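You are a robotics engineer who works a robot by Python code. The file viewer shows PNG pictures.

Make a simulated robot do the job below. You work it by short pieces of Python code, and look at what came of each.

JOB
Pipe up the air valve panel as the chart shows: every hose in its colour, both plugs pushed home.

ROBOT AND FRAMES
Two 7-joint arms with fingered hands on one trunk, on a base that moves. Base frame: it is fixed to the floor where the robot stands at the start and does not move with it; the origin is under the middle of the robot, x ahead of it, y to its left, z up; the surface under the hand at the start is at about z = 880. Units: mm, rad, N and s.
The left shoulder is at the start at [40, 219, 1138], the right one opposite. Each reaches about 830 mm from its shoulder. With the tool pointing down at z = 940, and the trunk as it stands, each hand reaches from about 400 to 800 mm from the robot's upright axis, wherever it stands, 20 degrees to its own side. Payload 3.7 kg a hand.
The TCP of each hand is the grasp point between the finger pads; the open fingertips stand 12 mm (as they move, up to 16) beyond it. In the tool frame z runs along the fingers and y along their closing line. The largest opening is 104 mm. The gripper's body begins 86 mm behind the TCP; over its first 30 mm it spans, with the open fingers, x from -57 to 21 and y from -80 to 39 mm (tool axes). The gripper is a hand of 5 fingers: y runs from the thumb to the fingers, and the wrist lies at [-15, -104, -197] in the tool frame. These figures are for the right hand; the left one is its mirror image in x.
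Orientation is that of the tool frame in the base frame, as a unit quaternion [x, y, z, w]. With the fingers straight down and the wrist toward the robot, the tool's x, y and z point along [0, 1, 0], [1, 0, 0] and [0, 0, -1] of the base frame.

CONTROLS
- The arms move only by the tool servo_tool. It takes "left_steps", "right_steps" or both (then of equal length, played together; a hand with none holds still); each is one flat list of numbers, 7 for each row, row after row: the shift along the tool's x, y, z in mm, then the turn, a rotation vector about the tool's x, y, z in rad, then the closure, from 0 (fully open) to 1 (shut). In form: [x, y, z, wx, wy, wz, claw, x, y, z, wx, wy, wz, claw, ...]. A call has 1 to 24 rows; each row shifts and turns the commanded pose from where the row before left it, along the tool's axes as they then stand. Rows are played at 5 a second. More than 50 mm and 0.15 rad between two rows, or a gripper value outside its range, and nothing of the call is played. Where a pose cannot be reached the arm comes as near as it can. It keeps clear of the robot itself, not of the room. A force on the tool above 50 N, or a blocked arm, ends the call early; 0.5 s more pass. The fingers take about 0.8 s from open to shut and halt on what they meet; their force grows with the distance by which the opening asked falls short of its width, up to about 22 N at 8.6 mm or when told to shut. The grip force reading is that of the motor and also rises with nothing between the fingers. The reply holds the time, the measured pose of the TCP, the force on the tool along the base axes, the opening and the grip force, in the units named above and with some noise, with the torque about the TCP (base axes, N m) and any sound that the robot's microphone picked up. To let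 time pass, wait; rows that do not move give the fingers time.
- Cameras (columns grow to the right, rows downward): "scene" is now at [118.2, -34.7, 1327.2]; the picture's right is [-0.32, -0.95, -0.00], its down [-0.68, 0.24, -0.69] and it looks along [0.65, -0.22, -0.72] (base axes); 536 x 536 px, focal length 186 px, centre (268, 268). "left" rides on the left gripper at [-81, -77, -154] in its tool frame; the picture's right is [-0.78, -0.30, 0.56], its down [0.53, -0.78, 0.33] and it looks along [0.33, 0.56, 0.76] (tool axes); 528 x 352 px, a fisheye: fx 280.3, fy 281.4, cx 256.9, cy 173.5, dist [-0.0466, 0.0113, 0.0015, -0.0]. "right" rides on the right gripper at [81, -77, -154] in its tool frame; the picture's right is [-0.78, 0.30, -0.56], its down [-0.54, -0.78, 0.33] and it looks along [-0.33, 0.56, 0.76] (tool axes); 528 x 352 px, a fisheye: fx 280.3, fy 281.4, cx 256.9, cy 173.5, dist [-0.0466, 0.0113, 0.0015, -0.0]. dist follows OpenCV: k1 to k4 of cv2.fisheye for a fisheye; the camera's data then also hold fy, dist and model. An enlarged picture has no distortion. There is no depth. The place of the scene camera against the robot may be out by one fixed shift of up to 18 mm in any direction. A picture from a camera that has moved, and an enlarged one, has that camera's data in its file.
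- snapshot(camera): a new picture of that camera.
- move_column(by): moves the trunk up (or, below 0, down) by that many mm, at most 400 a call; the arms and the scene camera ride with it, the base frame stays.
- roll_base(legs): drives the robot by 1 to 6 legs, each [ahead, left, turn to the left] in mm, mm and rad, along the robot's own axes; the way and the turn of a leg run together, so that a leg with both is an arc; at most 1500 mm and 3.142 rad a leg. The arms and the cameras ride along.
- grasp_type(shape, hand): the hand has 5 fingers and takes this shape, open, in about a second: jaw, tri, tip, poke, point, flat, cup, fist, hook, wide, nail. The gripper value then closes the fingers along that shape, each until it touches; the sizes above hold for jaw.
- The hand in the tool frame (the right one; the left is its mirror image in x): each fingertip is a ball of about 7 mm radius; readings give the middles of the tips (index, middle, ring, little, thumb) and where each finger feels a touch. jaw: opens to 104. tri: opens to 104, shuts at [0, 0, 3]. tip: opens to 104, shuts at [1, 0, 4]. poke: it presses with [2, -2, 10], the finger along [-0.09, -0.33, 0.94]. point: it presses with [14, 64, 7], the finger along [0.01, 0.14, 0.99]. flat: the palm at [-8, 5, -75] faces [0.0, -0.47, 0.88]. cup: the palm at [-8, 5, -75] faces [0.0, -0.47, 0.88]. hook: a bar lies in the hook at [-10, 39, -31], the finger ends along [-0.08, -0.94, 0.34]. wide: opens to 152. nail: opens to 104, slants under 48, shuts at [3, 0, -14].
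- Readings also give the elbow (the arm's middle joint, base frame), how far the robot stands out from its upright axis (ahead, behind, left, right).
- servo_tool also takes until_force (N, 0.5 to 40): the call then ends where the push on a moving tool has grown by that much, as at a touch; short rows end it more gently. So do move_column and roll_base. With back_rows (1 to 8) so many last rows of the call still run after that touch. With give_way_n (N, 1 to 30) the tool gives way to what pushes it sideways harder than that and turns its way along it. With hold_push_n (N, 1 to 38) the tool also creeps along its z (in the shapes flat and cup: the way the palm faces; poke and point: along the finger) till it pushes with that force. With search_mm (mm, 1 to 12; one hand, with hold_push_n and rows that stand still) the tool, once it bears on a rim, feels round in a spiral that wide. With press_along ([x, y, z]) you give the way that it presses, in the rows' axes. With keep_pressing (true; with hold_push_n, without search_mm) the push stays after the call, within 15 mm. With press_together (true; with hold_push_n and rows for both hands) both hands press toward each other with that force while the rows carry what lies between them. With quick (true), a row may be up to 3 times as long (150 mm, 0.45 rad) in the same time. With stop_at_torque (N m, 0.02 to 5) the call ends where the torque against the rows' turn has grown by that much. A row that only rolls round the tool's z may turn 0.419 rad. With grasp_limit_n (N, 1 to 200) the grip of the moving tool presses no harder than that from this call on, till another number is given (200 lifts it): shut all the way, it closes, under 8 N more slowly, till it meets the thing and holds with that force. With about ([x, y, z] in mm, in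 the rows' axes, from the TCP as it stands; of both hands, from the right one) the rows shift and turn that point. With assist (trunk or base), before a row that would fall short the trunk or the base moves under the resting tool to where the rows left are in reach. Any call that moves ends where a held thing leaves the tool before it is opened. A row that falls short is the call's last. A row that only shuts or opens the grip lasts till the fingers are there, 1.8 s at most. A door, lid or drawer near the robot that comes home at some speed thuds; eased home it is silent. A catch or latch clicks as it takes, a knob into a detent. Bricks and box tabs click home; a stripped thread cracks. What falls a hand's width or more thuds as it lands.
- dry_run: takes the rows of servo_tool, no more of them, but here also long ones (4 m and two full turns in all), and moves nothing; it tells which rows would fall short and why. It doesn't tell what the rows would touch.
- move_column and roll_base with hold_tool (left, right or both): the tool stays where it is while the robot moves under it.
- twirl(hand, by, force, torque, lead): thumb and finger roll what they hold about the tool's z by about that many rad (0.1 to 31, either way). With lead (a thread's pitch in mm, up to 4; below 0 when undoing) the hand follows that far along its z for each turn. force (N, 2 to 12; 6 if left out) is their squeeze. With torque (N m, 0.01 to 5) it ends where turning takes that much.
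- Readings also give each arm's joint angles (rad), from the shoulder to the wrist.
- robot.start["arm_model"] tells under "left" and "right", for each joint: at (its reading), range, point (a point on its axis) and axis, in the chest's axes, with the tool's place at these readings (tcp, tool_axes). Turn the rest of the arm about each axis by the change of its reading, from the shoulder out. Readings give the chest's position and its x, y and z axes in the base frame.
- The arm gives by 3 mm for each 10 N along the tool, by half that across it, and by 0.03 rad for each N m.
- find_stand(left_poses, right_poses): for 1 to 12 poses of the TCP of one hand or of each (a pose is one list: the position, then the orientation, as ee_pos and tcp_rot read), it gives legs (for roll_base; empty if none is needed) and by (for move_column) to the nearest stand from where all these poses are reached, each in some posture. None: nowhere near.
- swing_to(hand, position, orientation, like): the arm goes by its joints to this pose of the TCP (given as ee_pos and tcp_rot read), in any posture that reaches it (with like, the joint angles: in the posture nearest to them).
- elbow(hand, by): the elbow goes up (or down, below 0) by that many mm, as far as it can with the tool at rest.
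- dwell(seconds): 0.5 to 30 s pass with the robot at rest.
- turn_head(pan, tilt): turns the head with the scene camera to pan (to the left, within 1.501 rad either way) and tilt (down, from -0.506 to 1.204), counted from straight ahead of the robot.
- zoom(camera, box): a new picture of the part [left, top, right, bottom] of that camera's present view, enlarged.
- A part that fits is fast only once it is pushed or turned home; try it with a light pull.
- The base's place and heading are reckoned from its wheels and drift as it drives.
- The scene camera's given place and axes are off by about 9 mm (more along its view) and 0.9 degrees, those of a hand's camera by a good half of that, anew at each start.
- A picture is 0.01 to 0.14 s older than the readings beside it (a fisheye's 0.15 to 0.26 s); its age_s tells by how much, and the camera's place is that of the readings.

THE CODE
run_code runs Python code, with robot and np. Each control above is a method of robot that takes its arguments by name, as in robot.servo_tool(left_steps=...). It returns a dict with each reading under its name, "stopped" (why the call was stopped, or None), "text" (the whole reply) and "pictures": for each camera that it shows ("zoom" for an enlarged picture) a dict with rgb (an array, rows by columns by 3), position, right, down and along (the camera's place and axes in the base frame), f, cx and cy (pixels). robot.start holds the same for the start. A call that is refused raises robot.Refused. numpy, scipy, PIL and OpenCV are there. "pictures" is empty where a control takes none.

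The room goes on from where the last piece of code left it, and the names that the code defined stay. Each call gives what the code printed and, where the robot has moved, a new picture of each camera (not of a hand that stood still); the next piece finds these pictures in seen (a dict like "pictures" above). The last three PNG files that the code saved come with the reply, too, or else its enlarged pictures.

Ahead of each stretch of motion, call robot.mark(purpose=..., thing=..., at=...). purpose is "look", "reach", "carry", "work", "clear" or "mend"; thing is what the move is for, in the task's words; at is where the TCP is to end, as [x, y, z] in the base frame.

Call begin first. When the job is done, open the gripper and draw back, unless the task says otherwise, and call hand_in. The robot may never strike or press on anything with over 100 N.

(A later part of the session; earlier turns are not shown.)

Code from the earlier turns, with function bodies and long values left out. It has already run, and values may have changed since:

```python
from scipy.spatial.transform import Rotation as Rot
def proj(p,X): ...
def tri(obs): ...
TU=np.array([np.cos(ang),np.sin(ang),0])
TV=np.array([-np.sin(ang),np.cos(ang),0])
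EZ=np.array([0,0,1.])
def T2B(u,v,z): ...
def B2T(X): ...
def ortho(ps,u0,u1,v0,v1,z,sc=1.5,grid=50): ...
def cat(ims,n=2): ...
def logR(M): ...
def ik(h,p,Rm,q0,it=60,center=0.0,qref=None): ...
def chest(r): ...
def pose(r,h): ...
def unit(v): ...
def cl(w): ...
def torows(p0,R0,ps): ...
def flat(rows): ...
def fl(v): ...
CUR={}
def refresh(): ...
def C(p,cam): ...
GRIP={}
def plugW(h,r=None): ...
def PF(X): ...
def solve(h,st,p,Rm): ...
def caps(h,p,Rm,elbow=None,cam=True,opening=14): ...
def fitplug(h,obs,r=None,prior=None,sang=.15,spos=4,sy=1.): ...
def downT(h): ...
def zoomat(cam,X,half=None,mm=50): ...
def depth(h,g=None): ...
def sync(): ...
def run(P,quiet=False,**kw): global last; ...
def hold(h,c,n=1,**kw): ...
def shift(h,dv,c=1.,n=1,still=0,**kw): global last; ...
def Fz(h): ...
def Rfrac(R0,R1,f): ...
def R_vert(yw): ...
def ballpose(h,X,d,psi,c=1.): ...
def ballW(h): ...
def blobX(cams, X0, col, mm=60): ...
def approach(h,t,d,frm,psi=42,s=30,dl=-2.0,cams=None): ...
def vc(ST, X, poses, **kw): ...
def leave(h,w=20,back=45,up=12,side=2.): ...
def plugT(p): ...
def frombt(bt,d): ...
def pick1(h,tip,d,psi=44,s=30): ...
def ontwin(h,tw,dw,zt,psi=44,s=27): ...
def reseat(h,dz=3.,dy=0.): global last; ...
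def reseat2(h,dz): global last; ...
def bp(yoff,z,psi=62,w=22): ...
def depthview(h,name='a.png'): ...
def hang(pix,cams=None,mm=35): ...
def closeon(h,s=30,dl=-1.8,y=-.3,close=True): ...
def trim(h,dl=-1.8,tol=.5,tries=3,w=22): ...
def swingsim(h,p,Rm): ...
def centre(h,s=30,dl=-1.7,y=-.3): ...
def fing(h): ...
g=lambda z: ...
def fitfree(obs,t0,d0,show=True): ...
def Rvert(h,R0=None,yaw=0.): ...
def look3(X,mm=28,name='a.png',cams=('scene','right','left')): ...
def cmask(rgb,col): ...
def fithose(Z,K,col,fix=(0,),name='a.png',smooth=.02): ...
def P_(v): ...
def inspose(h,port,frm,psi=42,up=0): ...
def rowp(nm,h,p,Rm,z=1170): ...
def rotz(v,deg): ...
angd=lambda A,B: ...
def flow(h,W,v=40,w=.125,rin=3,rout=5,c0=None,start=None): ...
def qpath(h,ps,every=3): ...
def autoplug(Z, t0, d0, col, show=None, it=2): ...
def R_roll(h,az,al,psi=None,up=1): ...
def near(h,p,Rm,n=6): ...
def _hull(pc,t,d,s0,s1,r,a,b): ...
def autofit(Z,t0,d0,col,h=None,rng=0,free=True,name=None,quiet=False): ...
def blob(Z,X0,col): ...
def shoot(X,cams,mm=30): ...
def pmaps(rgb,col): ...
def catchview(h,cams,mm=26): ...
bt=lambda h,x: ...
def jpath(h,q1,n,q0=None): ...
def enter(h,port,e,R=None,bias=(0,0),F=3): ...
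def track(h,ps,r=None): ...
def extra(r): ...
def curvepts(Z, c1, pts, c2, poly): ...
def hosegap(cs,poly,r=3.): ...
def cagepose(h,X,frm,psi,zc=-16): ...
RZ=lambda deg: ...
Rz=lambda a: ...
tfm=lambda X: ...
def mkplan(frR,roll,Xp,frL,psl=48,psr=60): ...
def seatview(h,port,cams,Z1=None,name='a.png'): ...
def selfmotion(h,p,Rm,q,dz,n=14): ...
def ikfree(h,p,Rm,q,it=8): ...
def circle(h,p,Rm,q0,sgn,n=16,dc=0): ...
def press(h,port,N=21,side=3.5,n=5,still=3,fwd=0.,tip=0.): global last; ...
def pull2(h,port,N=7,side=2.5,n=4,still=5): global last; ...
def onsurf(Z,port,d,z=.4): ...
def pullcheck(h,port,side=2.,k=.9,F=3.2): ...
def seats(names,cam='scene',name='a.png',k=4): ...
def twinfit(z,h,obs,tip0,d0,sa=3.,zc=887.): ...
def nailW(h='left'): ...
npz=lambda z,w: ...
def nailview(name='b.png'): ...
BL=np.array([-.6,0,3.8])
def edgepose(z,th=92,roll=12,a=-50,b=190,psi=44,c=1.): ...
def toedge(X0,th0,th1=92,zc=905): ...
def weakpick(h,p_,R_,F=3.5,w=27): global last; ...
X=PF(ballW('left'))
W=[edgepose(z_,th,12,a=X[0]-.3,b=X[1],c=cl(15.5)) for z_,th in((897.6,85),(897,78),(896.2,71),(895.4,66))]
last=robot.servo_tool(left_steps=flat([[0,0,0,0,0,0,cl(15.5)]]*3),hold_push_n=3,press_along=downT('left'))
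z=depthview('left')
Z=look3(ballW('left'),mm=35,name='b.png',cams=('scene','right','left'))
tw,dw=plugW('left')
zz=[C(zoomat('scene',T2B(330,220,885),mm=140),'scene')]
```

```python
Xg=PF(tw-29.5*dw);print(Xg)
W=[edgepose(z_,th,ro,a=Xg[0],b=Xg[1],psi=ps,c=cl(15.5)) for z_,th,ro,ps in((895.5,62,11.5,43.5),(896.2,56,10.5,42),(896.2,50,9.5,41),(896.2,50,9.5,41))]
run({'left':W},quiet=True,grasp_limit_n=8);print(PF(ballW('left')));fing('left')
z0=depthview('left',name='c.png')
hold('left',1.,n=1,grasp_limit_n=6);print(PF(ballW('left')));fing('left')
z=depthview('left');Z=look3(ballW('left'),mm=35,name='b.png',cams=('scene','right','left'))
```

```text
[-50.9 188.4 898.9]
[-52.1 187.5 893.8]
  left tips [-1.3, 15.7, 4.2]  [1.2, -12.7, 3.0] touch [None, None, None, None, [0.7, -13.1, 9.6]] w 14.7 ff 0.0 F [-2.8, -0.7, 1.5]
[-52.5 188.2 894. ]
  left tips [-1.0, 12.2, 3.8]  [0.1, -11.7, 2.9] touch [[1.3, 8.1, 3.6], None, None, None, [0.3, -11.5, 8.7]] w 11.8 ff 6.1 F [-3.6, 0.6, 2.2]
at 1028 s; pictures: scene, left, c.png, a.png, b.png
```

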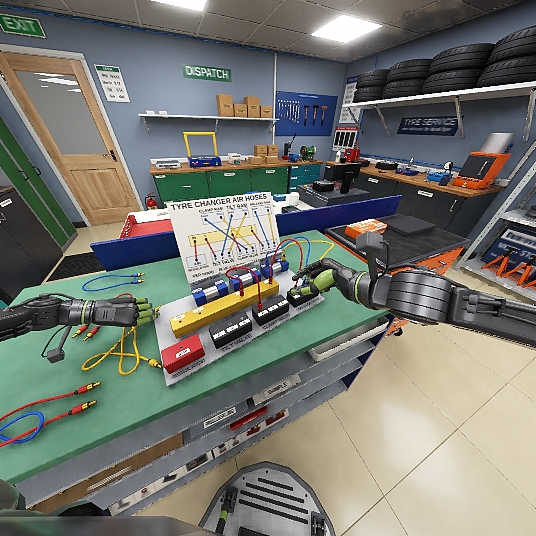

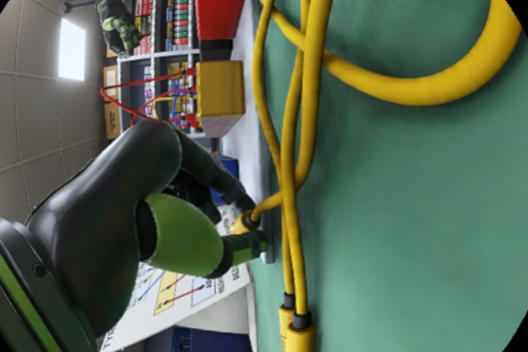

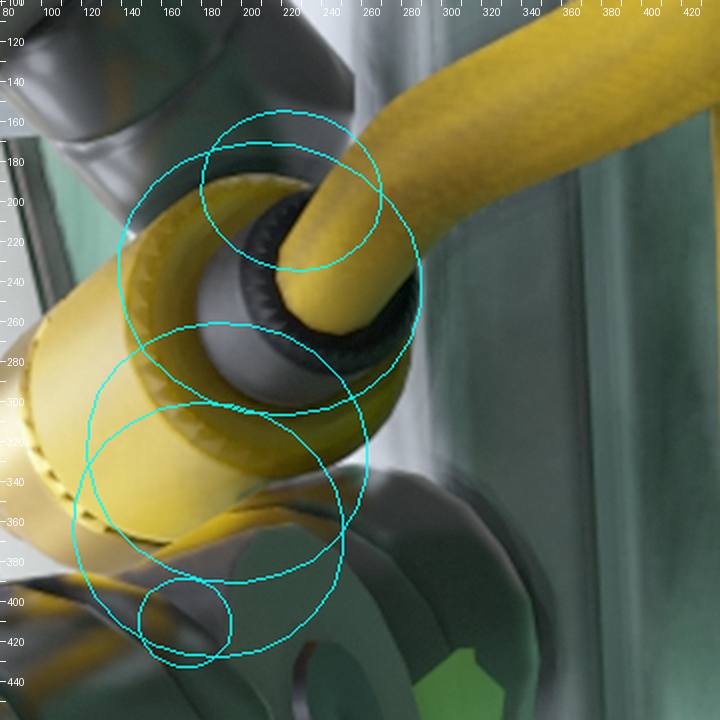

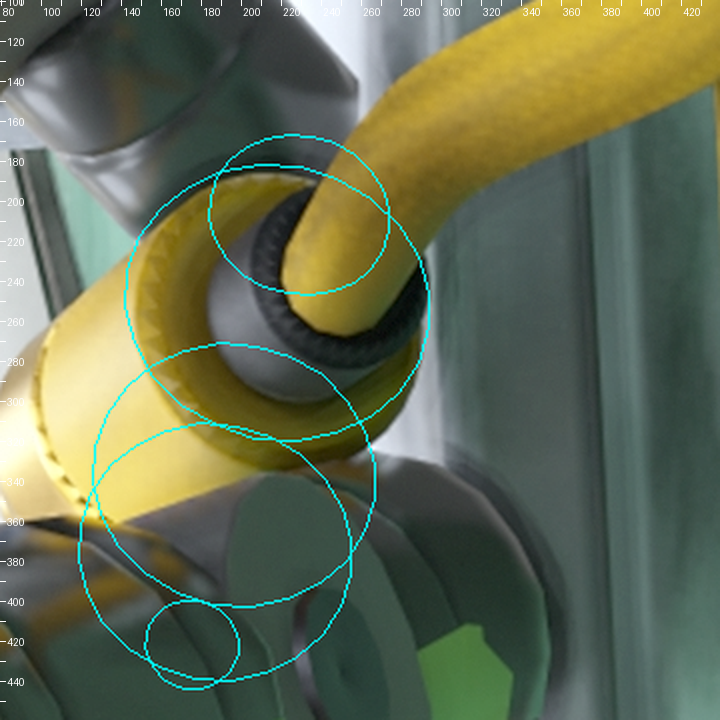

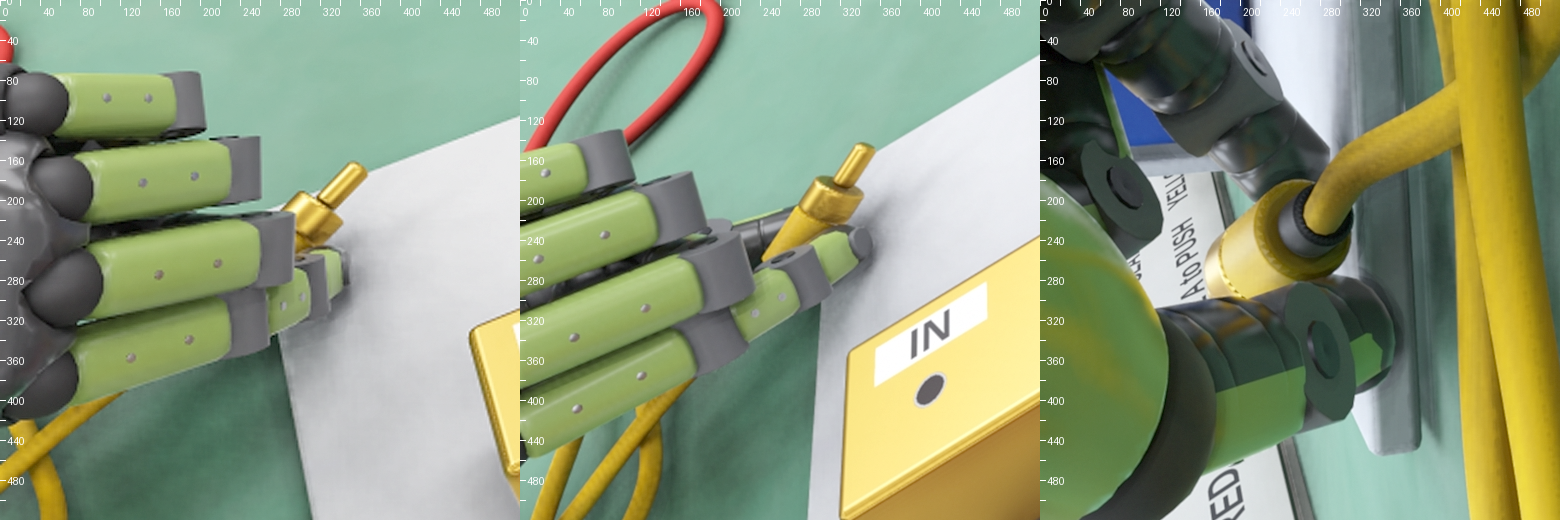

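```python
hold('left',cl(16),n=1);shift('left',4.2*EZ,c=cl(16),n=2,still=1);print(PF(ballW('left')));fing('left')
z=depthview('left');Z=look3(ballW('left'),mm=35,name='b.png',cams=('scene','right','left'))
```

```text
[-50.2 189.5 899. ]
  left tips [-0.8, 14.0, 3.5]  [0.4, -13.5, 2.7] touch None w 15.5 ff 0.0 F [0.2, 0.5, 0.9]
at 1030 s; pictures: scene, left, a.png, b.png
```

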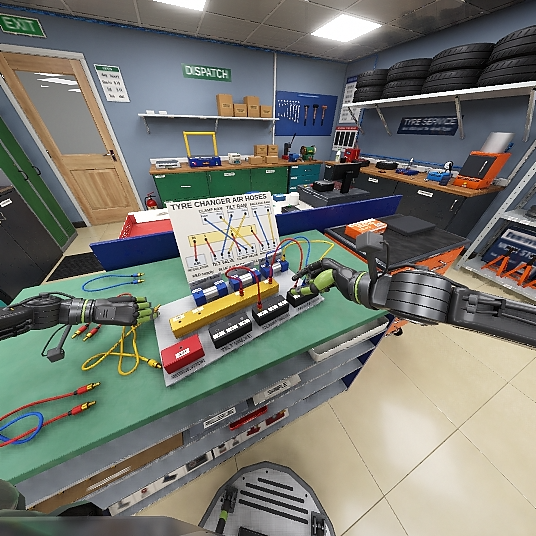

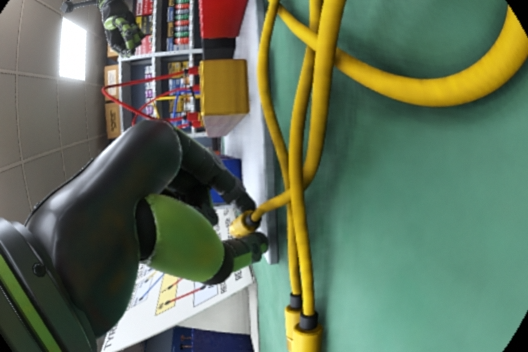

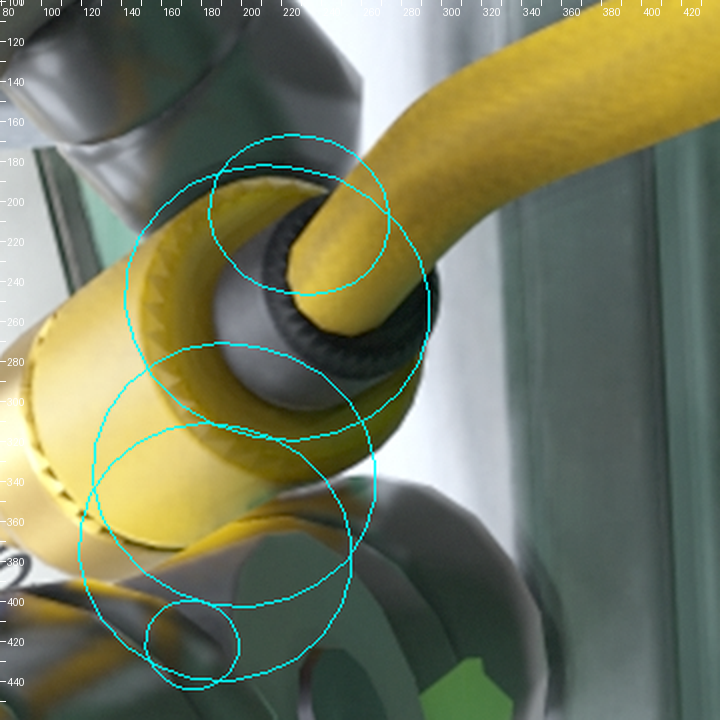

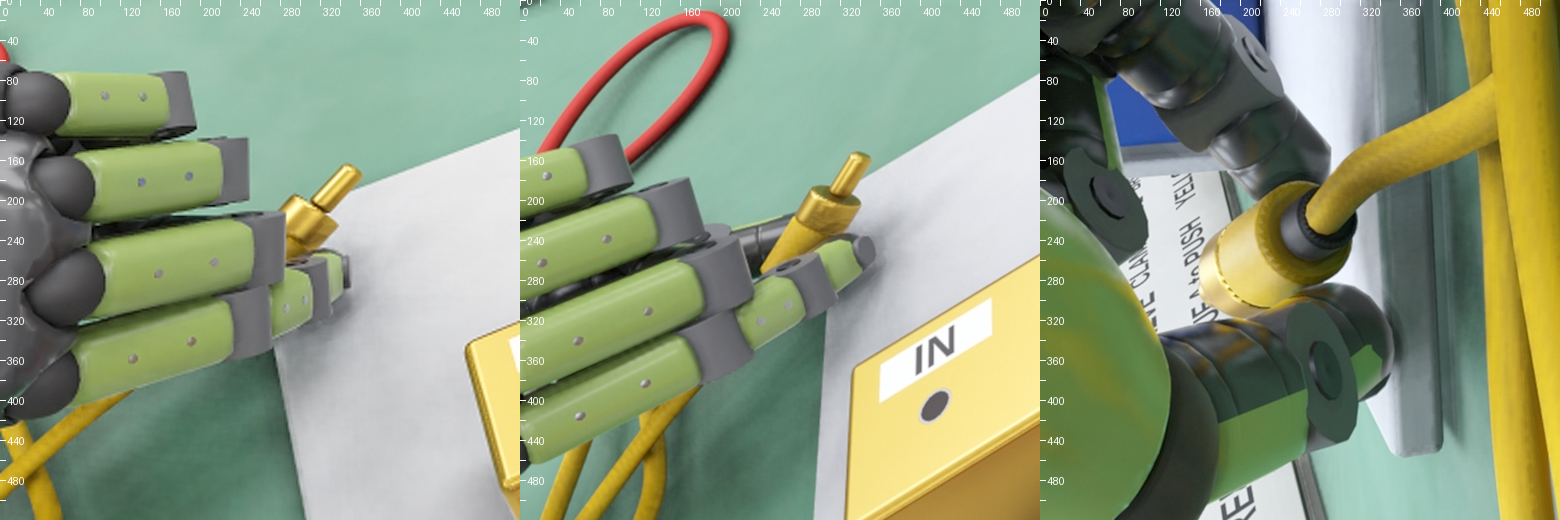

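```python
shift('left',-3.2*EZ,c=cl(20.5),n=1,still=2);print(PF(ballW('left')));fing('left')
z=depthview('left');Z=look3(ballW('left'),mm=35,name='b.png',cams=('scene','right','left'))
```

```text
[-50.2 188.6 896.4]
  left tips [-0.2, 15.4, 4.0]  [1.5, -15.3, 3.5] touch None w 18.7 ff 0.1 F [-0.2, -0.9, 0.3]
at 1031 s; pictures: scene, a.png, b.png
```

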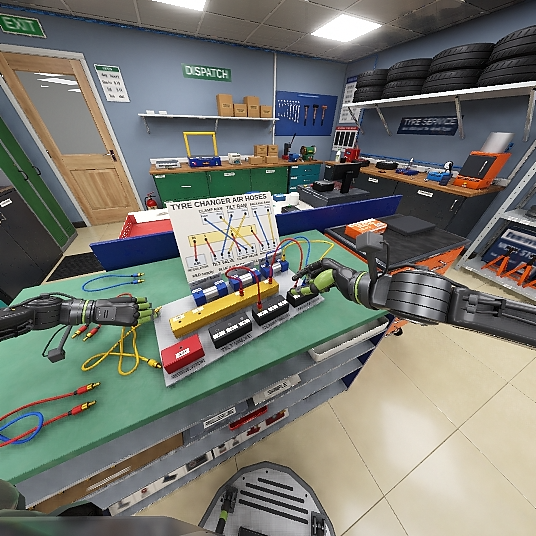

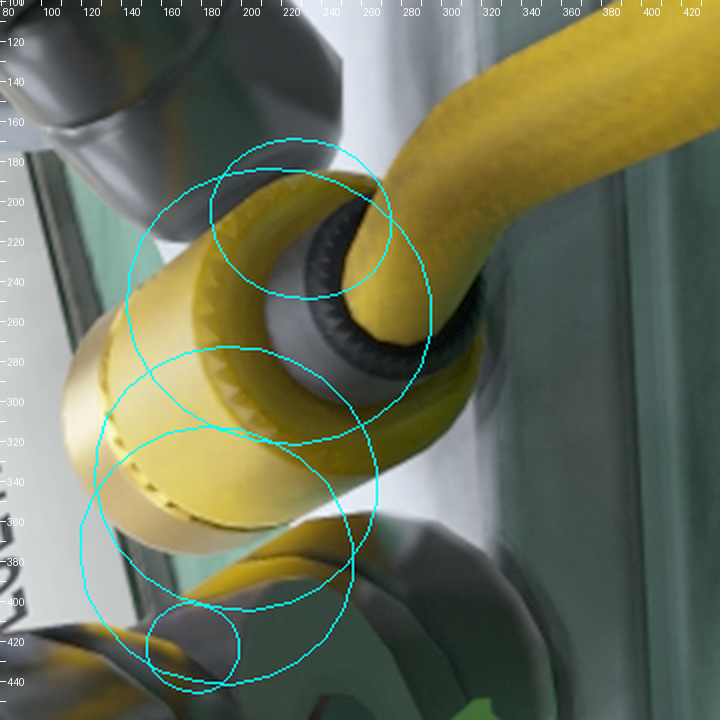

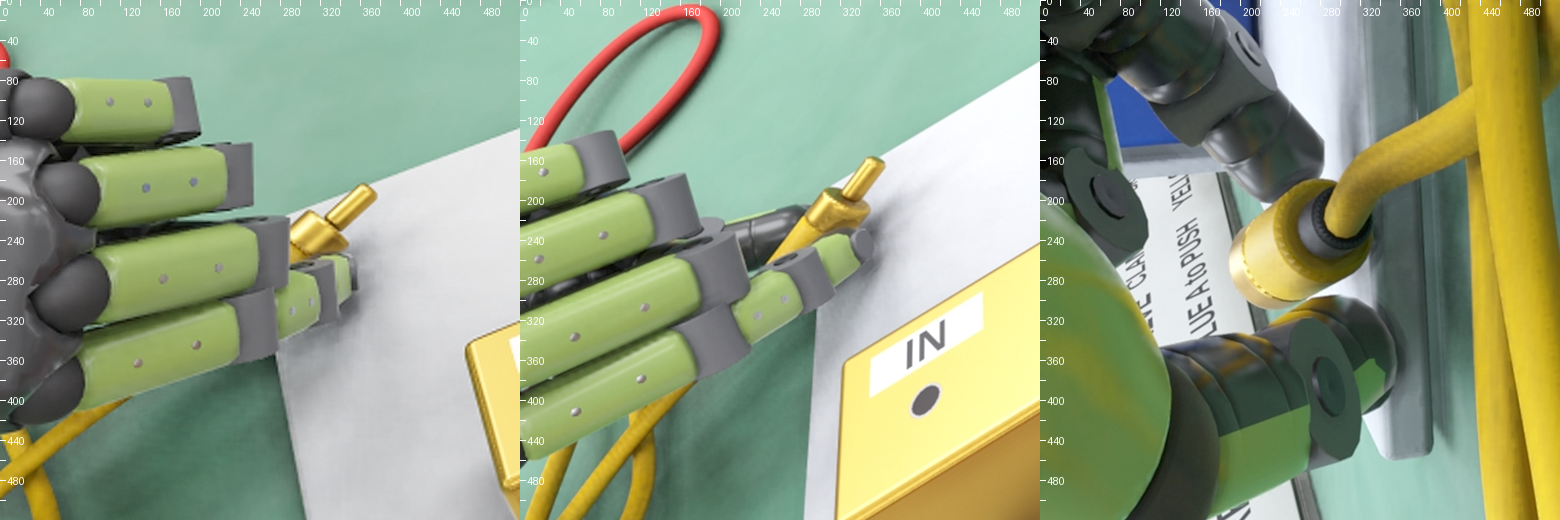

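```python
fitplug('left',[(z,'left',47,(278,245)),(z,'left',39,(248,261)),(z,'left',21,(200,293)),(Z['scene'],'scene',0,(366,191)),(Z['right'],'right',0,(356,164))],sy=3,spos=6,sang=.5);depth('left')
tw,dw=plugW('left');print(PF(tw),PF(tw-39*dw),np.degrees(np.arcsin(dw[2])),np.degrees(np.arctan2(dw@TV,dw@TU)))
```

```text
left tip [20.8  9.1 19.9] centre [-1.3  0.4  1.6] y0 0.0 psi 50.4 side 16.9 res/sigma [ 0.1 -0.3  0.2  0.  -0.6  0.6  0.4  1.2 -0.5 -1.1]
   left depth offset -1.2 (+ is outward), grip 28.3 from tip, y 0.9
[-25.1 199.9 903.3] [-59.5 183.2 895.5] 11.63526212138202 34.268692791934264
at 1031 s; pictures: none, as the robot has not moved
```

```python
Xg=PF(tw-29*dw);print(Xg)
W=[edgepose(896.4,th,ro,a=Xg[0]-.5,b=Xg[1],psi=40.5,c=cl(20.5)) for th,ro in((46,8),(42,7))]
run({'left':W},quiet=True);print(PF(ballW('left')));fing('left')
hold('left',1.,n=1,grasp_limit_n=8);fing('left')
robot.mark(purpose='carry',thing='yellow hose off the table',at=fl(pose(last,'left')[0]+12*EZ))
p,Rm=pose(last,'left');Rn=RZ(-5)@Rm;B=ballW('left')
run({'left':[(B+k*EZ-R__@BL,R__,1.) for k,R__ in((5,Rfrac(Rm,Rn,.5)),(10,Rn))]},quiet=True,grasp_limit_n=200);fing('left')
z=depthview('left');Z=look3(ballW('left'),mm=35,name='b.png',cams=('scene','right','left'))
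```

```text
[-50.7 187.5 897.5]
[-51.4 188.1 895.8]
  left tips [-0.2, 15.4, 4.0]  [1.8, -16.9, 2.9] touch None w 20.7 ff 0.0 F [0.1, 0.7, -0.4]
  left tips [-0.7, 10.2, 4.2]  [0.0, -12.9, 2.5] touch [[-0.9, 7.4, 4.7], None, None, None, [-0.5, -10.6, 4.3]] w 9.1 ff 7.9 F [-1.8, 0.9, 2.5]
  left tips [-0.7, 10.2, 4.2]  [1.9, -11.3, 2.6] touch [[-0.5, 7.5, 3.9], None, None, None, [1.3, -6.9, 2.3]] w 7.3 ff 22.2 F [-0.1, 0.7, -0.1]
at 1034 s; pictures: scene, left, a.png, b.png
```

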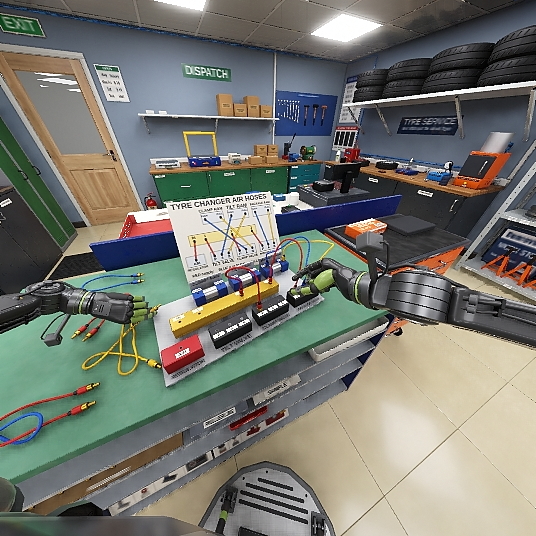

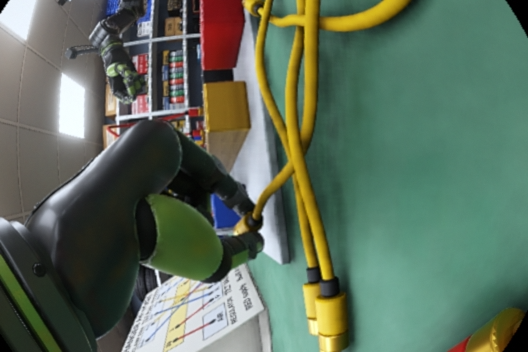

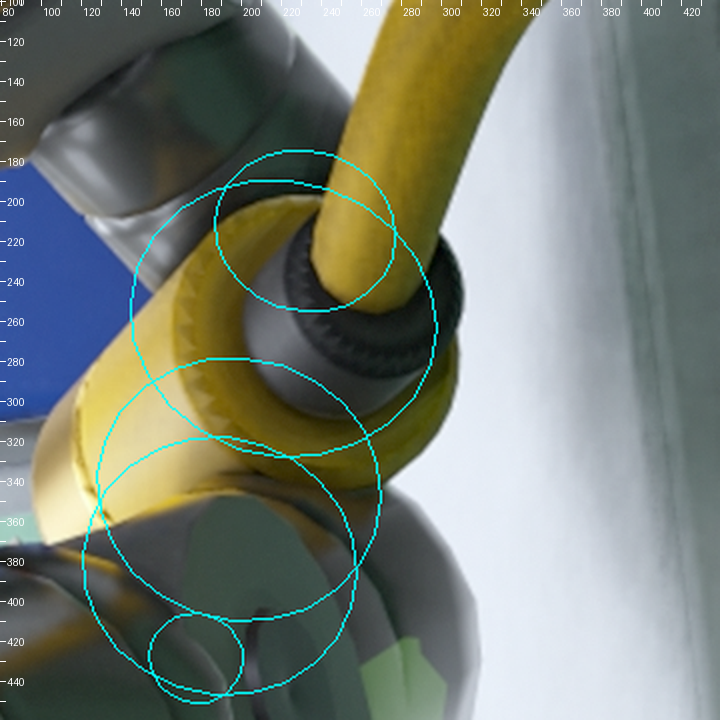

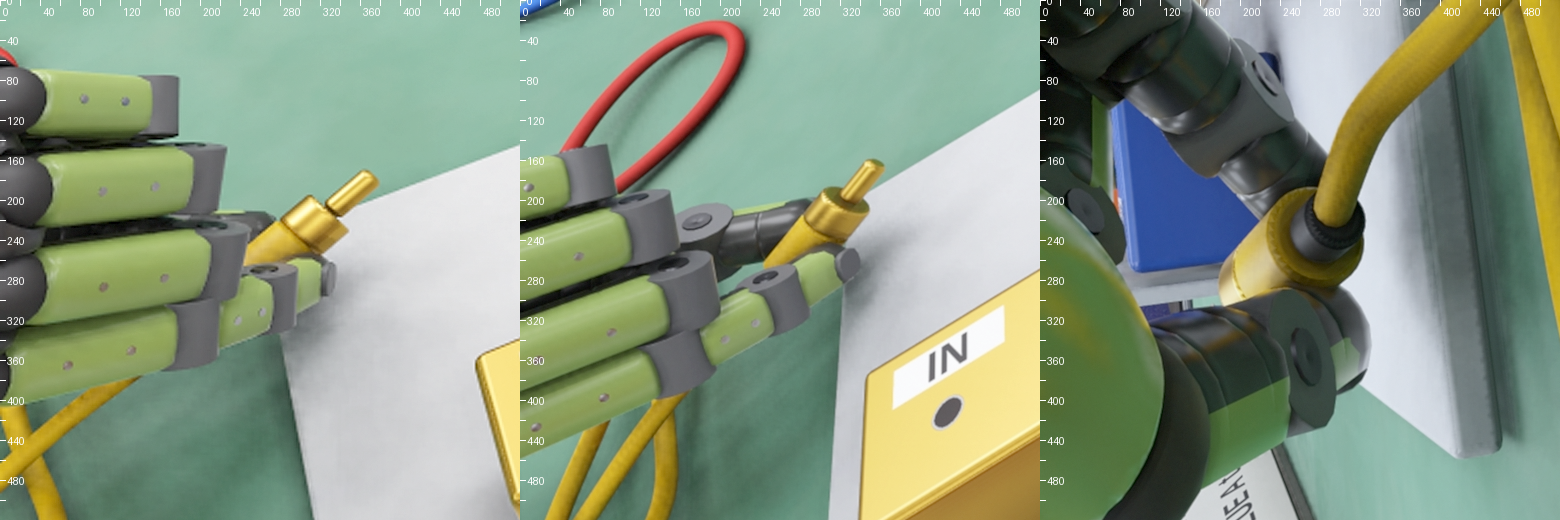

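```python
fitplug('left',[(z,'left',47,(266,246)),(z,'left',39,(238,271)),(z,'left',21,(190,322)),(Z['scene'],'scene',0,(367,179)),(Z['right'],'right',0,(354,167))],sy=1,spos=6,sang=.5);depth('left')
c,Cm=chest(last);st=(c,Cm)
def R_hang(h,az,al,over=0):
    Rm=R_roll(h,az,al);d_=Rm@GRIP[h][1];n_=unit(np.cross([0,1.,0],GRIP[h][1]));n_*=np.sign(n_[2])
    s_=np.sign(np.cross(d_,Rm@n_)[2]);return Rot.from_rotvec(s_*np.radians(over)*d_).as_matrix()@Rm
for az in(-150,-130,-110):
  for al in(-15,-35,-55):
    o=[]
    for ov in(0,25,50):
        Rm=R_hang('left',az,al,ov);m,q=solve('left',st,T2B(560,185,1365),Rm);o.append('%d: %.2f %s'%(ov,m,None if q is None else np.array2string(q,precision=1)))
    print(az,al,' | '.join(o))
```

```text
left tip [23.3  6.4 19.1] centre [ 0.2 -0.5  1.3] y0 -0.1 psi 52.3 side 13.2 res/sigma [ 0.2 -0.1  0.1 -0.1 -0.8 -0.1  0.6  2.5 -0.9 -2.3]
   left depth offset -2.5 (+ is outward), grip 29.0 from tip, y -0.2
-150 -15 0: 0.35 [ 0.9  1.2 -0.4  1.6  0.2  0.9  1.8] | 25: 0.35 [ 0.6  0.9 -0.   1.8  0.2  0.6  1.9] | 50: 0.38 [ 0.5  0.3  0.3  2.   2.5 -0.4 -0.4]
-150 -35 0: 0.35 [ 0.8  0.8 -0.   1.6 -0.1  1.1  1.7] | 25: 0.35 [ 0.7  0.5  0.1  1.6 -0.1  0.9  1.9] | 50: 0.35 [0.6 0.2 0.1 1.8 0.  0.7 2. ]
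-150 -55 0: 0.35 [ 0.9  0.5  0.1  1.4 -0.3  1.3  1.6] | 25: 0.35 [ 0.9  0.3  0.2  1.4 -0.1  1.3  1.8] | 50: 0.21 [0.8 0.1 0.1 1.5 0.1 1.1 1.9]
-130 -15 0: 0.33 [ 0.5  1.2  0.1  1.9 -0.   0.5  1.8] | 25: 0.48 [ 0.5  0.5  0.3  2.   2.4 -0.4 -0.7] | 50: 0.37 [ 0.5  0.2  0.2  2.1  2.4 -0.2 -0.7]
-130 -35 0: 0.35 [ 0.6  0.7  0.2  1.8 -0.4  0.8  1.8] | 25: 0.35 [ 0.6  0.4  0.3  1.8 -0.4  0.8  1.9] | 50: 0.29 [ 0.7 -0.1  0.4  1.9  2.5 -0.7 -1. ]
-130 -55 0: 0.35 [ 0.8  0.5  0.3  1.6 -0.5  1.1  1.6] | 25: 0.35 [ 0.8  0.2  0.3  1.5 -0.3  1.2  1.6] | 50: 0.18 [ 0.8  0.   0.3  1.5 -0.1  1.1  1.7]
-110 -15 0: 0.32 [ 0.3  1.1  0.3  2.2  2.  -0.1 -0.4] | 25: 0.28 [ 0.4  0.7  0.2  2.2 -0.9 -0.   2.4] | 50: 0.29 [ 0.5  0.1  0.2  2.2  2.3 -0.  -1. ]
-110 -35 0: 0.45 [ 0.5  0.6  0.4  2.1  2.2 -0.5 -1.1] | 25: 0.44 [ 0.6  0.3  0.4  2.   2.4 -0.6 -1.3] | 50: 0.34 [ 0.6  0.7 -0.2  1.9  1.   0.9  0.5]
-110 -55 0: 0.47 [ 0.7  0.4  0.4  1.9  2.4 -0.9 -1.6] | 25: 0.35 [ 0.8  1.  -0.5  1.7  0.7  1.1  0.5] | 50: 0.35 [ 0.9  0.8 -0.6  1.6  0.9  1.4  0.7]
at 1034 s; pictures: none, as the robot has not moved
```

```python
def hangclear(h,Rm):
    t_,d_=GRIP[h];b=Rm@(t_-47*d_);b1=b-14*(Rm@d_);b2=b1+12*unit(-Rm@d_-EZ);poly=[b1,b2,b2-300*EZ]
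    return hosegap(caps(h,np.zeros(3),Rm)[2:],poly)
for al in(-25,-40,-55):
    print(al,[(ov,round(hangclear('left',R_hang('left',-140,al,ov)))) for ov in(0,15,25,35)])
pL,RL=pose(last,'left');B=ballW('left');Rh=R_hang('left',-140,-40,20)
bpz=lambda u,v,z_,Rm:(T2B(u,v,z_)-Rm@BL,Rm,1.)
W=[bpz(418,282,950,Rfrac(RL,Rh,.12)),bpz(400,268,1030,Rfrac(RL,Rh,.5)),bpz(385,255,1120,Rfrac(RL,Rh,.88)),bpz(385,250,1240,Rh)]
Pl=flow('left',W,v=24,w=.13,rin=2,rout=4);print(len(Pl),np.degrees(np.linalg.norm(logR(RL.T@Rh))))
W2=flow('left',[bpz(430,235,1350,Rh),bpz(560,185,1375,Rh)],v=30,start=Pl[-1][:2])
track('left',Pl+W2);qpath('left',Pl+W2,every=3)
print([round(min(min(a[2],b[2])-r for a,b,r in caps('left',*x[:2]))) for x in Pl[:12]])
```

```text
-25 [(0, 19), (15, 13), (25, 8), (35, 3)]
-40 [(0, 21), (15, 16), (25, 13), (35, 10)]
-55 [(0, 23), (15, 20), (25, 19), (35, 17)]
21 101.95135570785384
  track left end [ 0.75  0.82 -0.21  1.65  0.42  0.97  1.32] min margin 0.03 maxerr 78.2 elbow over table z 1008
    0 [418 285 915] [ 0.52  1.5  -0.9   1.33 -0.32  1.23  0.31] m 0.78 e 0
    3 [413 279 971] [ 0.61  1.39 -0.84  1.09 -0.24  1.62  0.47] m 0.39 e 0
    6 [ 401  272 1012] [ 0.72  1.21 -0.82  0.77 -0.11  1.98  0.68] m 0.03 e 6
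    9 [ 391  265 1056] [ 0.82  0.99 -0.66  0.38  0.08  1.98  1.09] m 0.03 e 78
    12 [ 382  258 1104] [ 0.53  0.9  -0.12  0.72  0.19  1.98  1.49] m 0.03 e 24
    15 [ 382  254 1165] [0.4  0.9  0.   1.01 0.34 1.82 1.58] m 0.18 e 0
    18 [ 382  252 1225] [0.38 0.93 0.07 1.19 0.41 1.63 1.61] m 0.38 e 0
    21 [ 383  252 1244] [0.38 0.93 0.1  1.23 0.42 1.56 1.63] m 0.44 e 0
    24 [ 404  245 1319] [0.5  0.97 0.08 1.35 0.43 1.35 1.62] m 0.66 e 0
    27 [ 453  227 1359] [0.61 0.94 0.01 1.48 0.41 1.17 1.55] m 0.84 e 0
    30 [ 527  199 1372] [ 0.7   0.83 -0.1   1.62  0.36  1.    1.43] m 0.90 e 0
    33 [ 557  187 1373] [ 0.73  0.77 -0.15  1.65  0.34  0.95  1.37] m 0.86 e 0
[902, 920, 938, 941, 941, 938, 934, 930, 928, 925, 925, 922]
at 1034 s; pictures: none, as the robot has not moved
```

```python
Rh=R_hang('left',-135,-40,20);q0=np.array(last['left_joint angles'])
def ikto(h,W,q):
    return ik(h,Cm.T@(W[0]-c),Cm.T@W[1],q,it=80,center=.08)
Rm1=R_hang('left',-135,-10,15)
qa,e,er=ikto('left',bpz(385,235,1190,Rm1),np.array([.45,1.1,-.1,1.5,0,1.1,1.6]));print(qa,e,er)
qb,e,er=ikto('left',bpz(560,185,1375,Rh),qa);print(qb,e,er)
J1=jpath('left',qa,6)
for x in J1: print(B2T(x[0]).round(),round(min(min(a[2],b[2])-r for a,b,r in caps('left',*x[:2]))),'boot el %.0f'%np.degrees(np.arcsin(-(x[1]@GRIP['left'][1])[2])),'y up %.2f'%x[1][2,1])
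W=[(J1[0][0]+12*EZ,J1[0][1],1.),(J1[2][0]+12*EZ,J1[2][1],1.),J1[4],J1[5]]
Pl=flow('left',W,v=24,w=.13,rin=2,rout=4);print(len(Pl));track('left',Pl)
W2=flow('left',[bpz(440,225,1330,Rfrac(Rm1,Rh,.7)),bpz(560,185,1375,Rh)],v=30,start=Pl[-1][:2]);track('left',Pl+W2)
```

```text
[-0.3  1.   0.5  1.5  0.2  1.3  1.8] 1.535550272883637e-05 2.8944615281855876e-08
[ 0.7  0.8 -0.1  1.7  0.4  0.9  1.3] 3.095287295930038e-06 1.2918537455134575e-08
[470. 279. 949.] 932 boot el -15 y up 0.41
[501. 270. 997.] 957 boot el -15 y up 0.66
[ 507.  262. 1049.] 989 boot el -13 y up 0.86
[ 487.  256. 1100.] 1002 boot el -11 y up 0.97
[ 444.  249. 1148.] 1006 boot el -10 y up 1.00
[ 381.  236. 1189.] 1010 boot el -10 y up 0.97
19
  track left end [ 0.38  1.71 -0.95  1.51  1.06  1.71  1.18] min margin 0.30 maxerr 0.0 elbow over table z 1134
  track left end [ 0.89  1.1  -0.6   1.7   0.83  1.09  0.95] min margin 0.30 maxerr 0.0 elbow over table z 1090
at 1034 s; pictures: none, as the robot has not moved
```

```python
h='left'
robot.mark(purpose='carry',thing='yellow hose for B1-PULL2',at=fl(Pl[-1][0]))
run({h:Pl});fing(h);print(np.round(last[h+'_joints'],2) if h+'_joints' in last else [k for k in last if 'joint' in k]);print('F',np.round(last['left_force'],1) if 'left_force' in last else [k for k in last if 'force' in k])
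```

```text
left err [-1.9 -1.7  1. ] rot 0.003
  left tips [-0.7, 10.2, 4.2]  [-0.9, -12.4, 3.3] touch [[-1.3, 6.1, 4.2], None, None, None, [-1.1, -7.0, 2.0]] w 7.3 ff 22.2 F [0.9, 0.2, 0.2]
['left_joint angles', 'right_joint angles', "left joints allow a turn about the tool's z of"]
F ['left_ft_force', 'left_finger_force', 'right_ft_force', 'right_finger_force']
at 1039 s; pictures: scene, left
```

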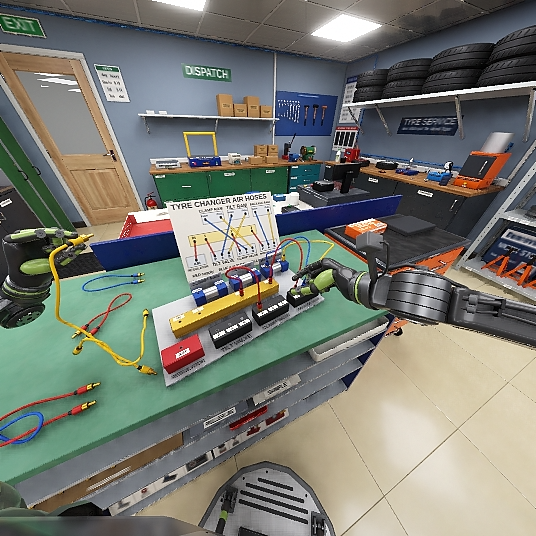

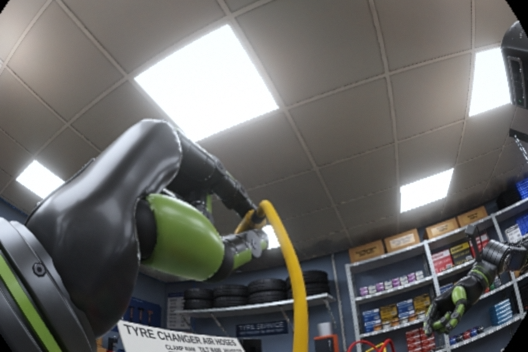

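```python
refresh()
z=robot.zoom(camera='scene',box=[20,230,190,400])['pictures']['zoom'];print(z['rgb'].shape)
z2=robot.zoom(camera='scene',box=[65,295,165,395])['pictures']['zoom']
from PIL import Image
cat([Image.fromarray(z['rgb']).resize((900,900),Image.LANCZOS),Image.fromarray(z2['rgb']).resize((900,900),Image.LANCZOS)],2).save('a.png')
print(np.round(last['left_joint angles'],2))
```

```text
(536, 536, 3)
[ 0.4  1.7 -0.9  1.5  1.1  1.7  1.2]
at 1039 s; pictures: a.png
```

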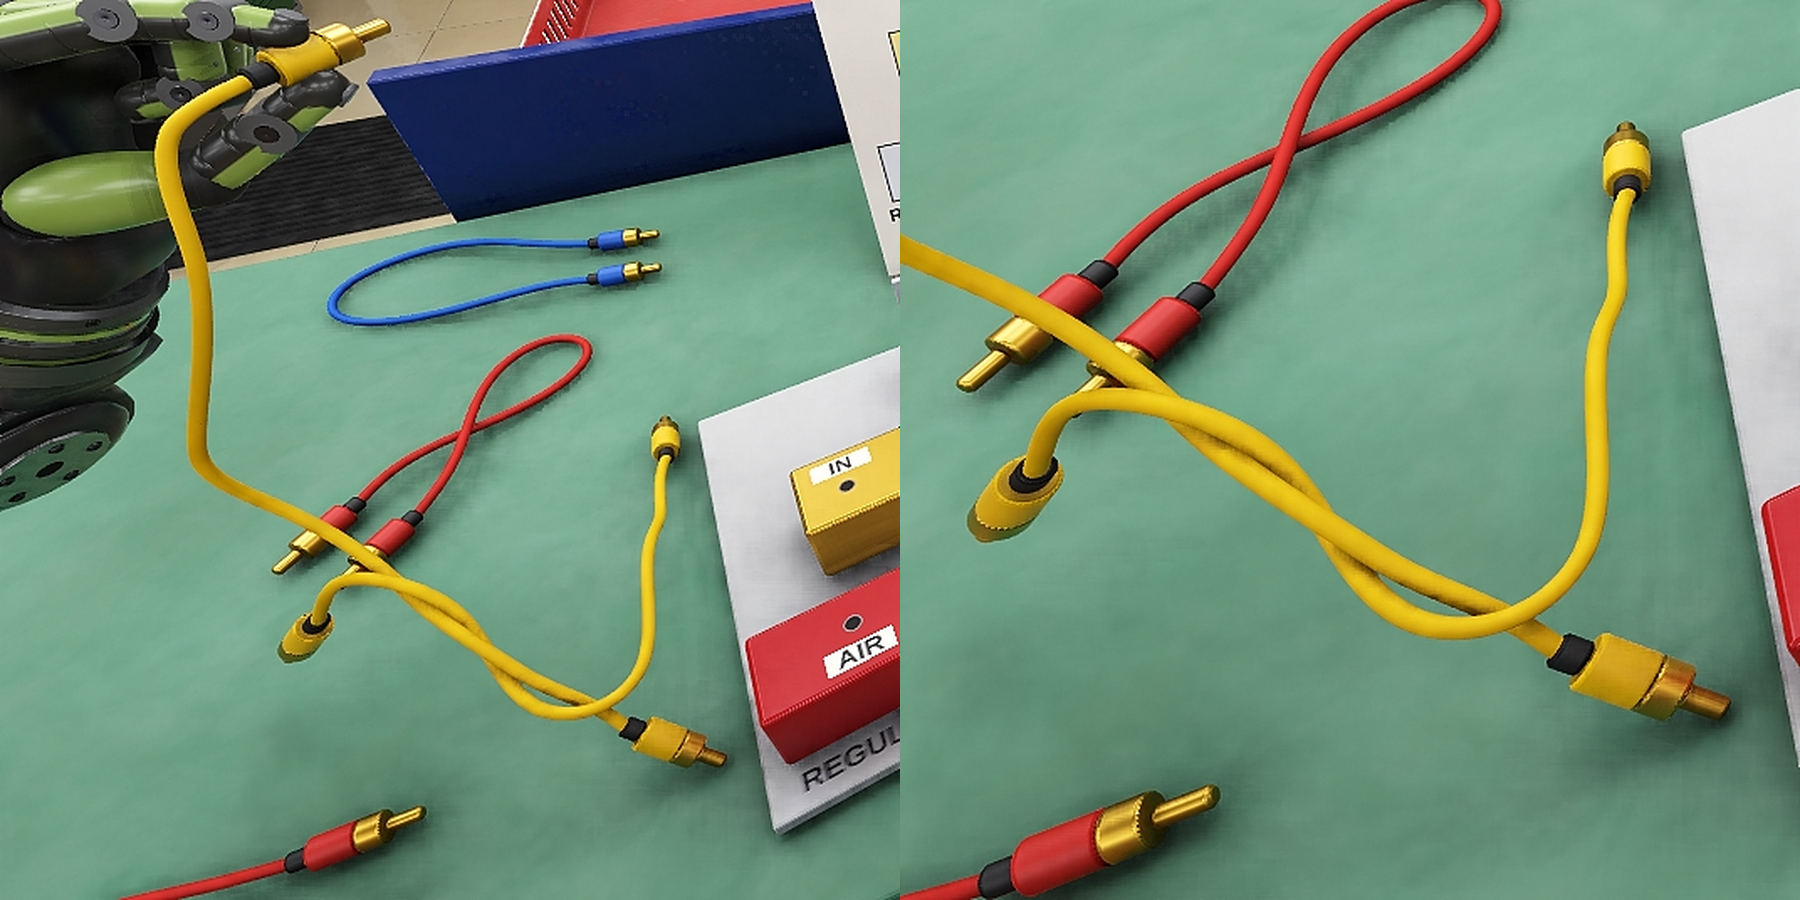

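```python
r=CUR['right'];Image.fromarray(r['rgb']).resize((1584,1056),Image.LANCZOS).save('b.png')
for X in (T2B(440,105,885),T2B(380,190,980),T2B(381,236,1189)): print(proj(C(r,'right'),X))
```

```text
[105.3 330.1]
[ 47.6 274.9]
[-33.5 183.9]
at 1039 s; pictures: b.png
```

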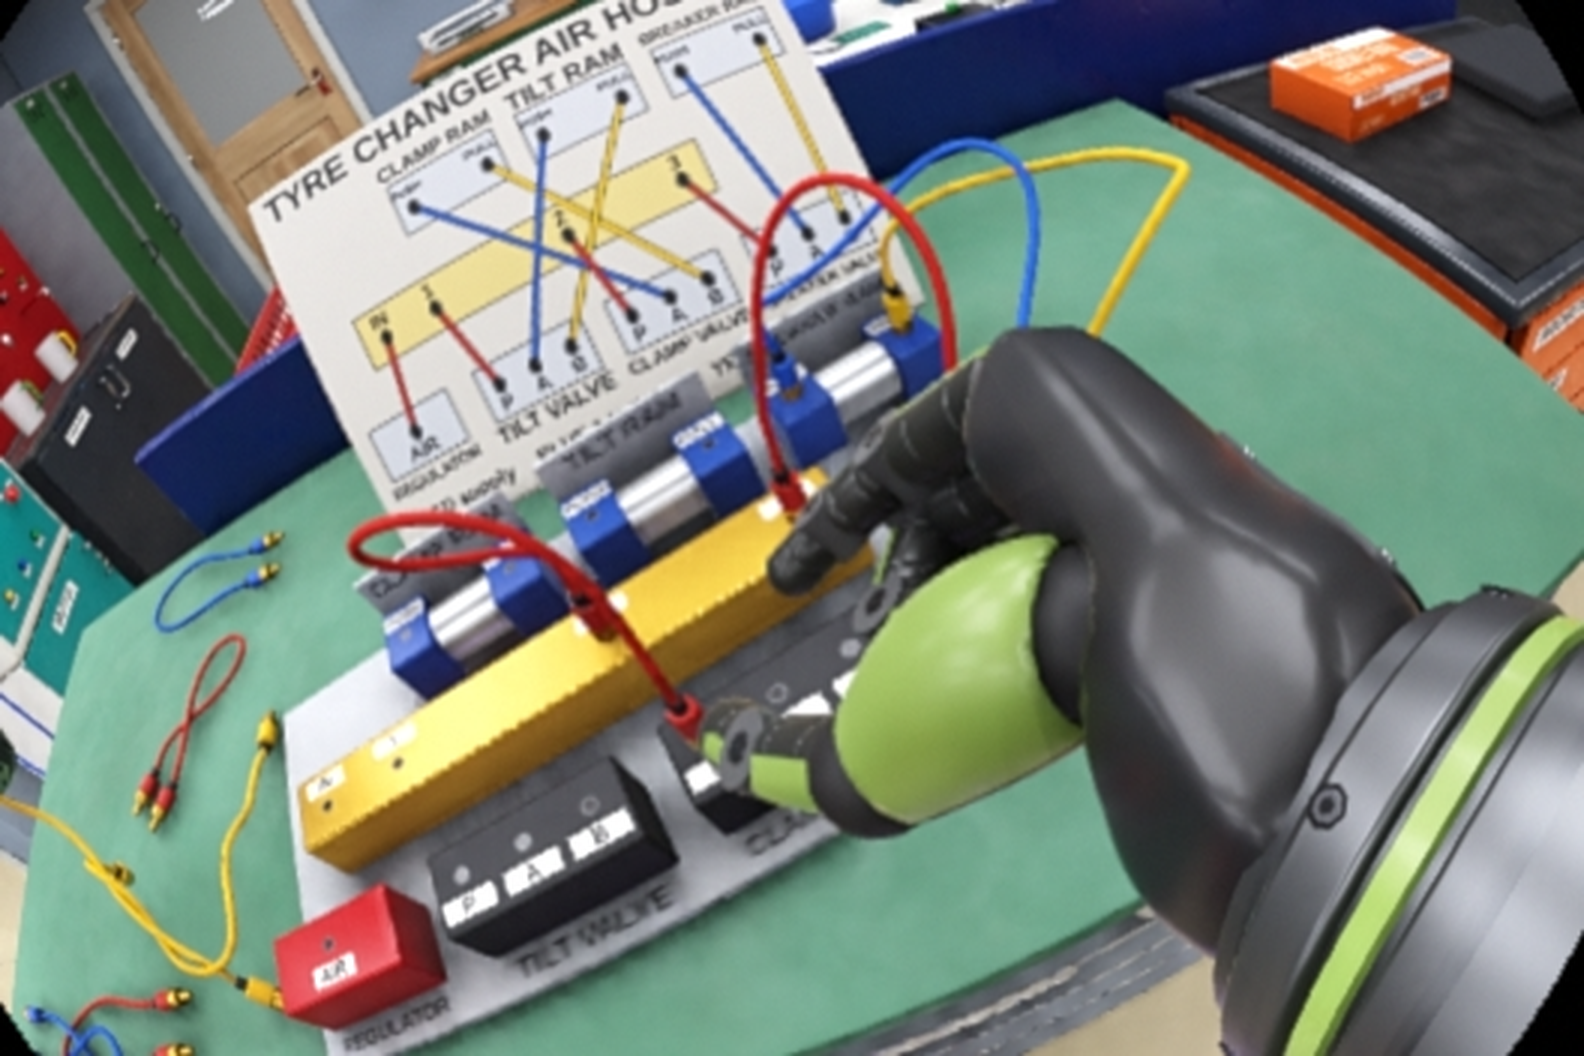

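```python
S_=lambda x,y:(20+170*x/900,230+170*y/900)
for nm,s_,r_ in (('Y2a',(303,640),(118,875)),('Y2b',(665,437),(267,730)),('Y3B',(660,738),(260,990)),('loop',(575,713),(205,972)),('cross1',(390,585),(100,868))):
    X,e=tri([(C(CUR['scene'],'scene'),*S_(*s_)),(C(CUR['right'],'right'),r_[0]/3,r_[1]/3)]);print(nm,np.round(B2T(X)),round(X[2]),e)
zr=robot.zoom(camera='right',box=[0,232,120,352])['pictures']['zoom']
Image.fromarray(zr['rgb']).resize((900,900),Image.LANCZOS).save('a.png')
print([ (np.round(B2T(p[0]+p[1]@BL)),) for p in W2[::3]])
```

```text
Y2a [266. 205. 928.] 928 [1.2, 1.2]
Y2b [395. 309. 891.] 891 [0.2, 0.2]
Y3B [409. 104. 903.] 903 [0.6, 0.6]
loop [385. 113. 929.] 929 [0.5, 0.5]
cross1 [329. 172. 979.] 979 [0.8, 0.8]
[(array([ 386.,  235., 1196.]),), (array([ 403.,  233., 1270.]),), (array([ 443.,  224., 1333.]),), (array([ 511.,  203., 1367.]),), (array([ 557.,  186., 1375.]),)]
at 1039 s; pictures: a.png
```

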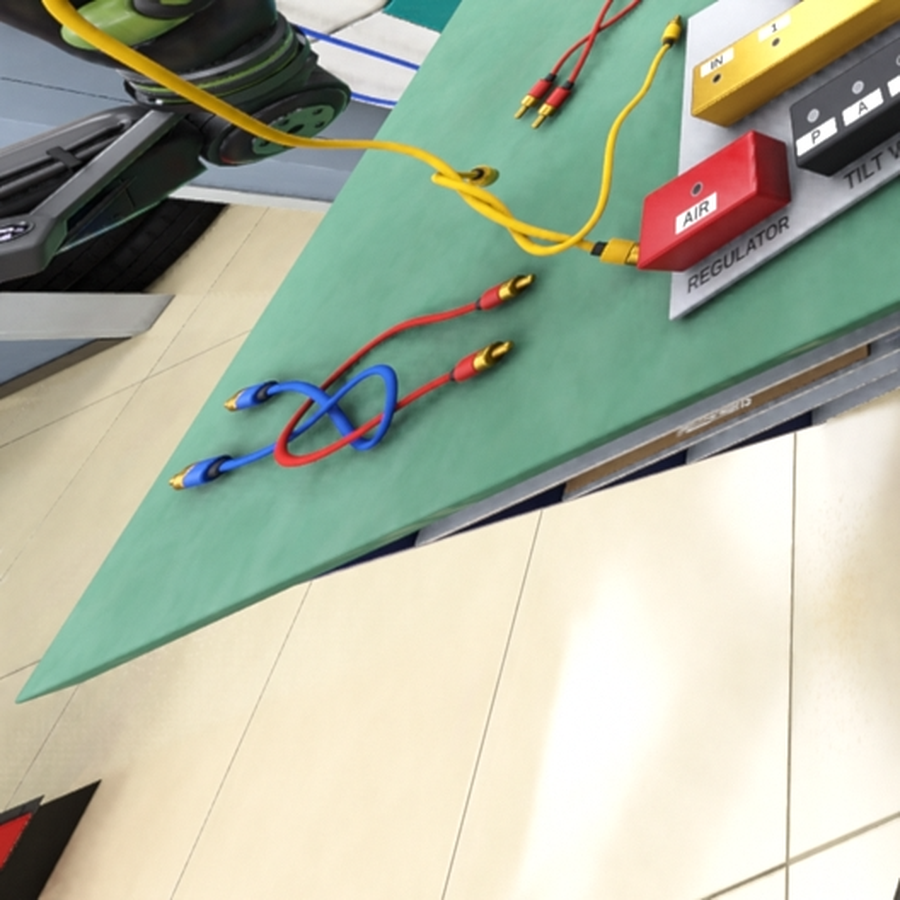

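```python
Wl=flow(h,[bpz(425,222,1335,W2[5][1])],v=20,rin=2,rout=4);print(len(Wl))
rows=torows(*pose(last,h),Wl);d=robot.dry_run(left_steps=flat(rows));print(d['text'][:300])
```

```text
11
every row is in reach
left fingertips at the last pose, as now bent (base frame): [[792.0, -316.0, 1344.0], [750.0, -282.0, 1309.0], [751.0, -265.0, 1306.0], [753.0, -252.0, 1304.0], [800.0, -317.0, 1324.0]]
at 1039 s; pictures: scene
```

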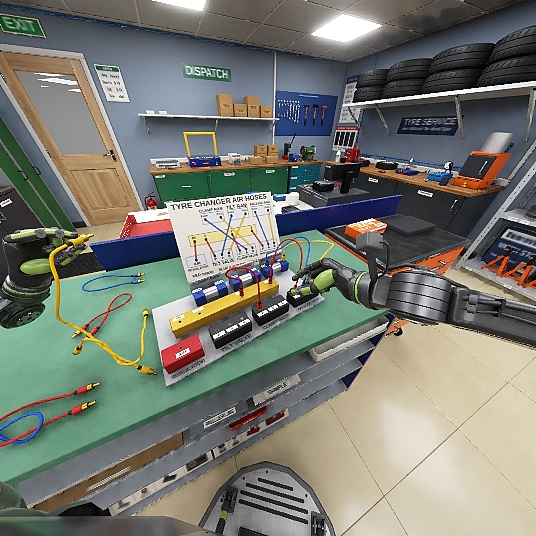

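```python
robot.mark(purpose='carry',thing='yellow hose for B1-PULL2',at=fl(Wl[-1][0]))
run({h:Wl});fing(h);refresh()
z=robot.zoom(camera='scene',box=[10,150,270,410])['pictures']['zoom']
z2=robot.zoom(camera='scene',box=[65,275,185,395])['pictures']['zoom']
cat([Image.fromarray(z['rgb']).resize((900,900),Image.LANCZOS),Image.fromarray(z2['rgb']).resize((900,900),Image.LANCZOS)],2).save('a.png')
```

```text
left err [ 0.9  0.7 -0. ] rot 0.006
  left tips [-0.7, 10.2, 4.2]  [1.1, -12.0, 3.0] touch [[-1.1, 6.1, 3.1], None, None, None, [0.1, -7.0, 2.9]] w 7.1 ff 22.0 F [-0.1, -0.6, 0.3]
at 1044 s; pictures: scene, left, a.png
```

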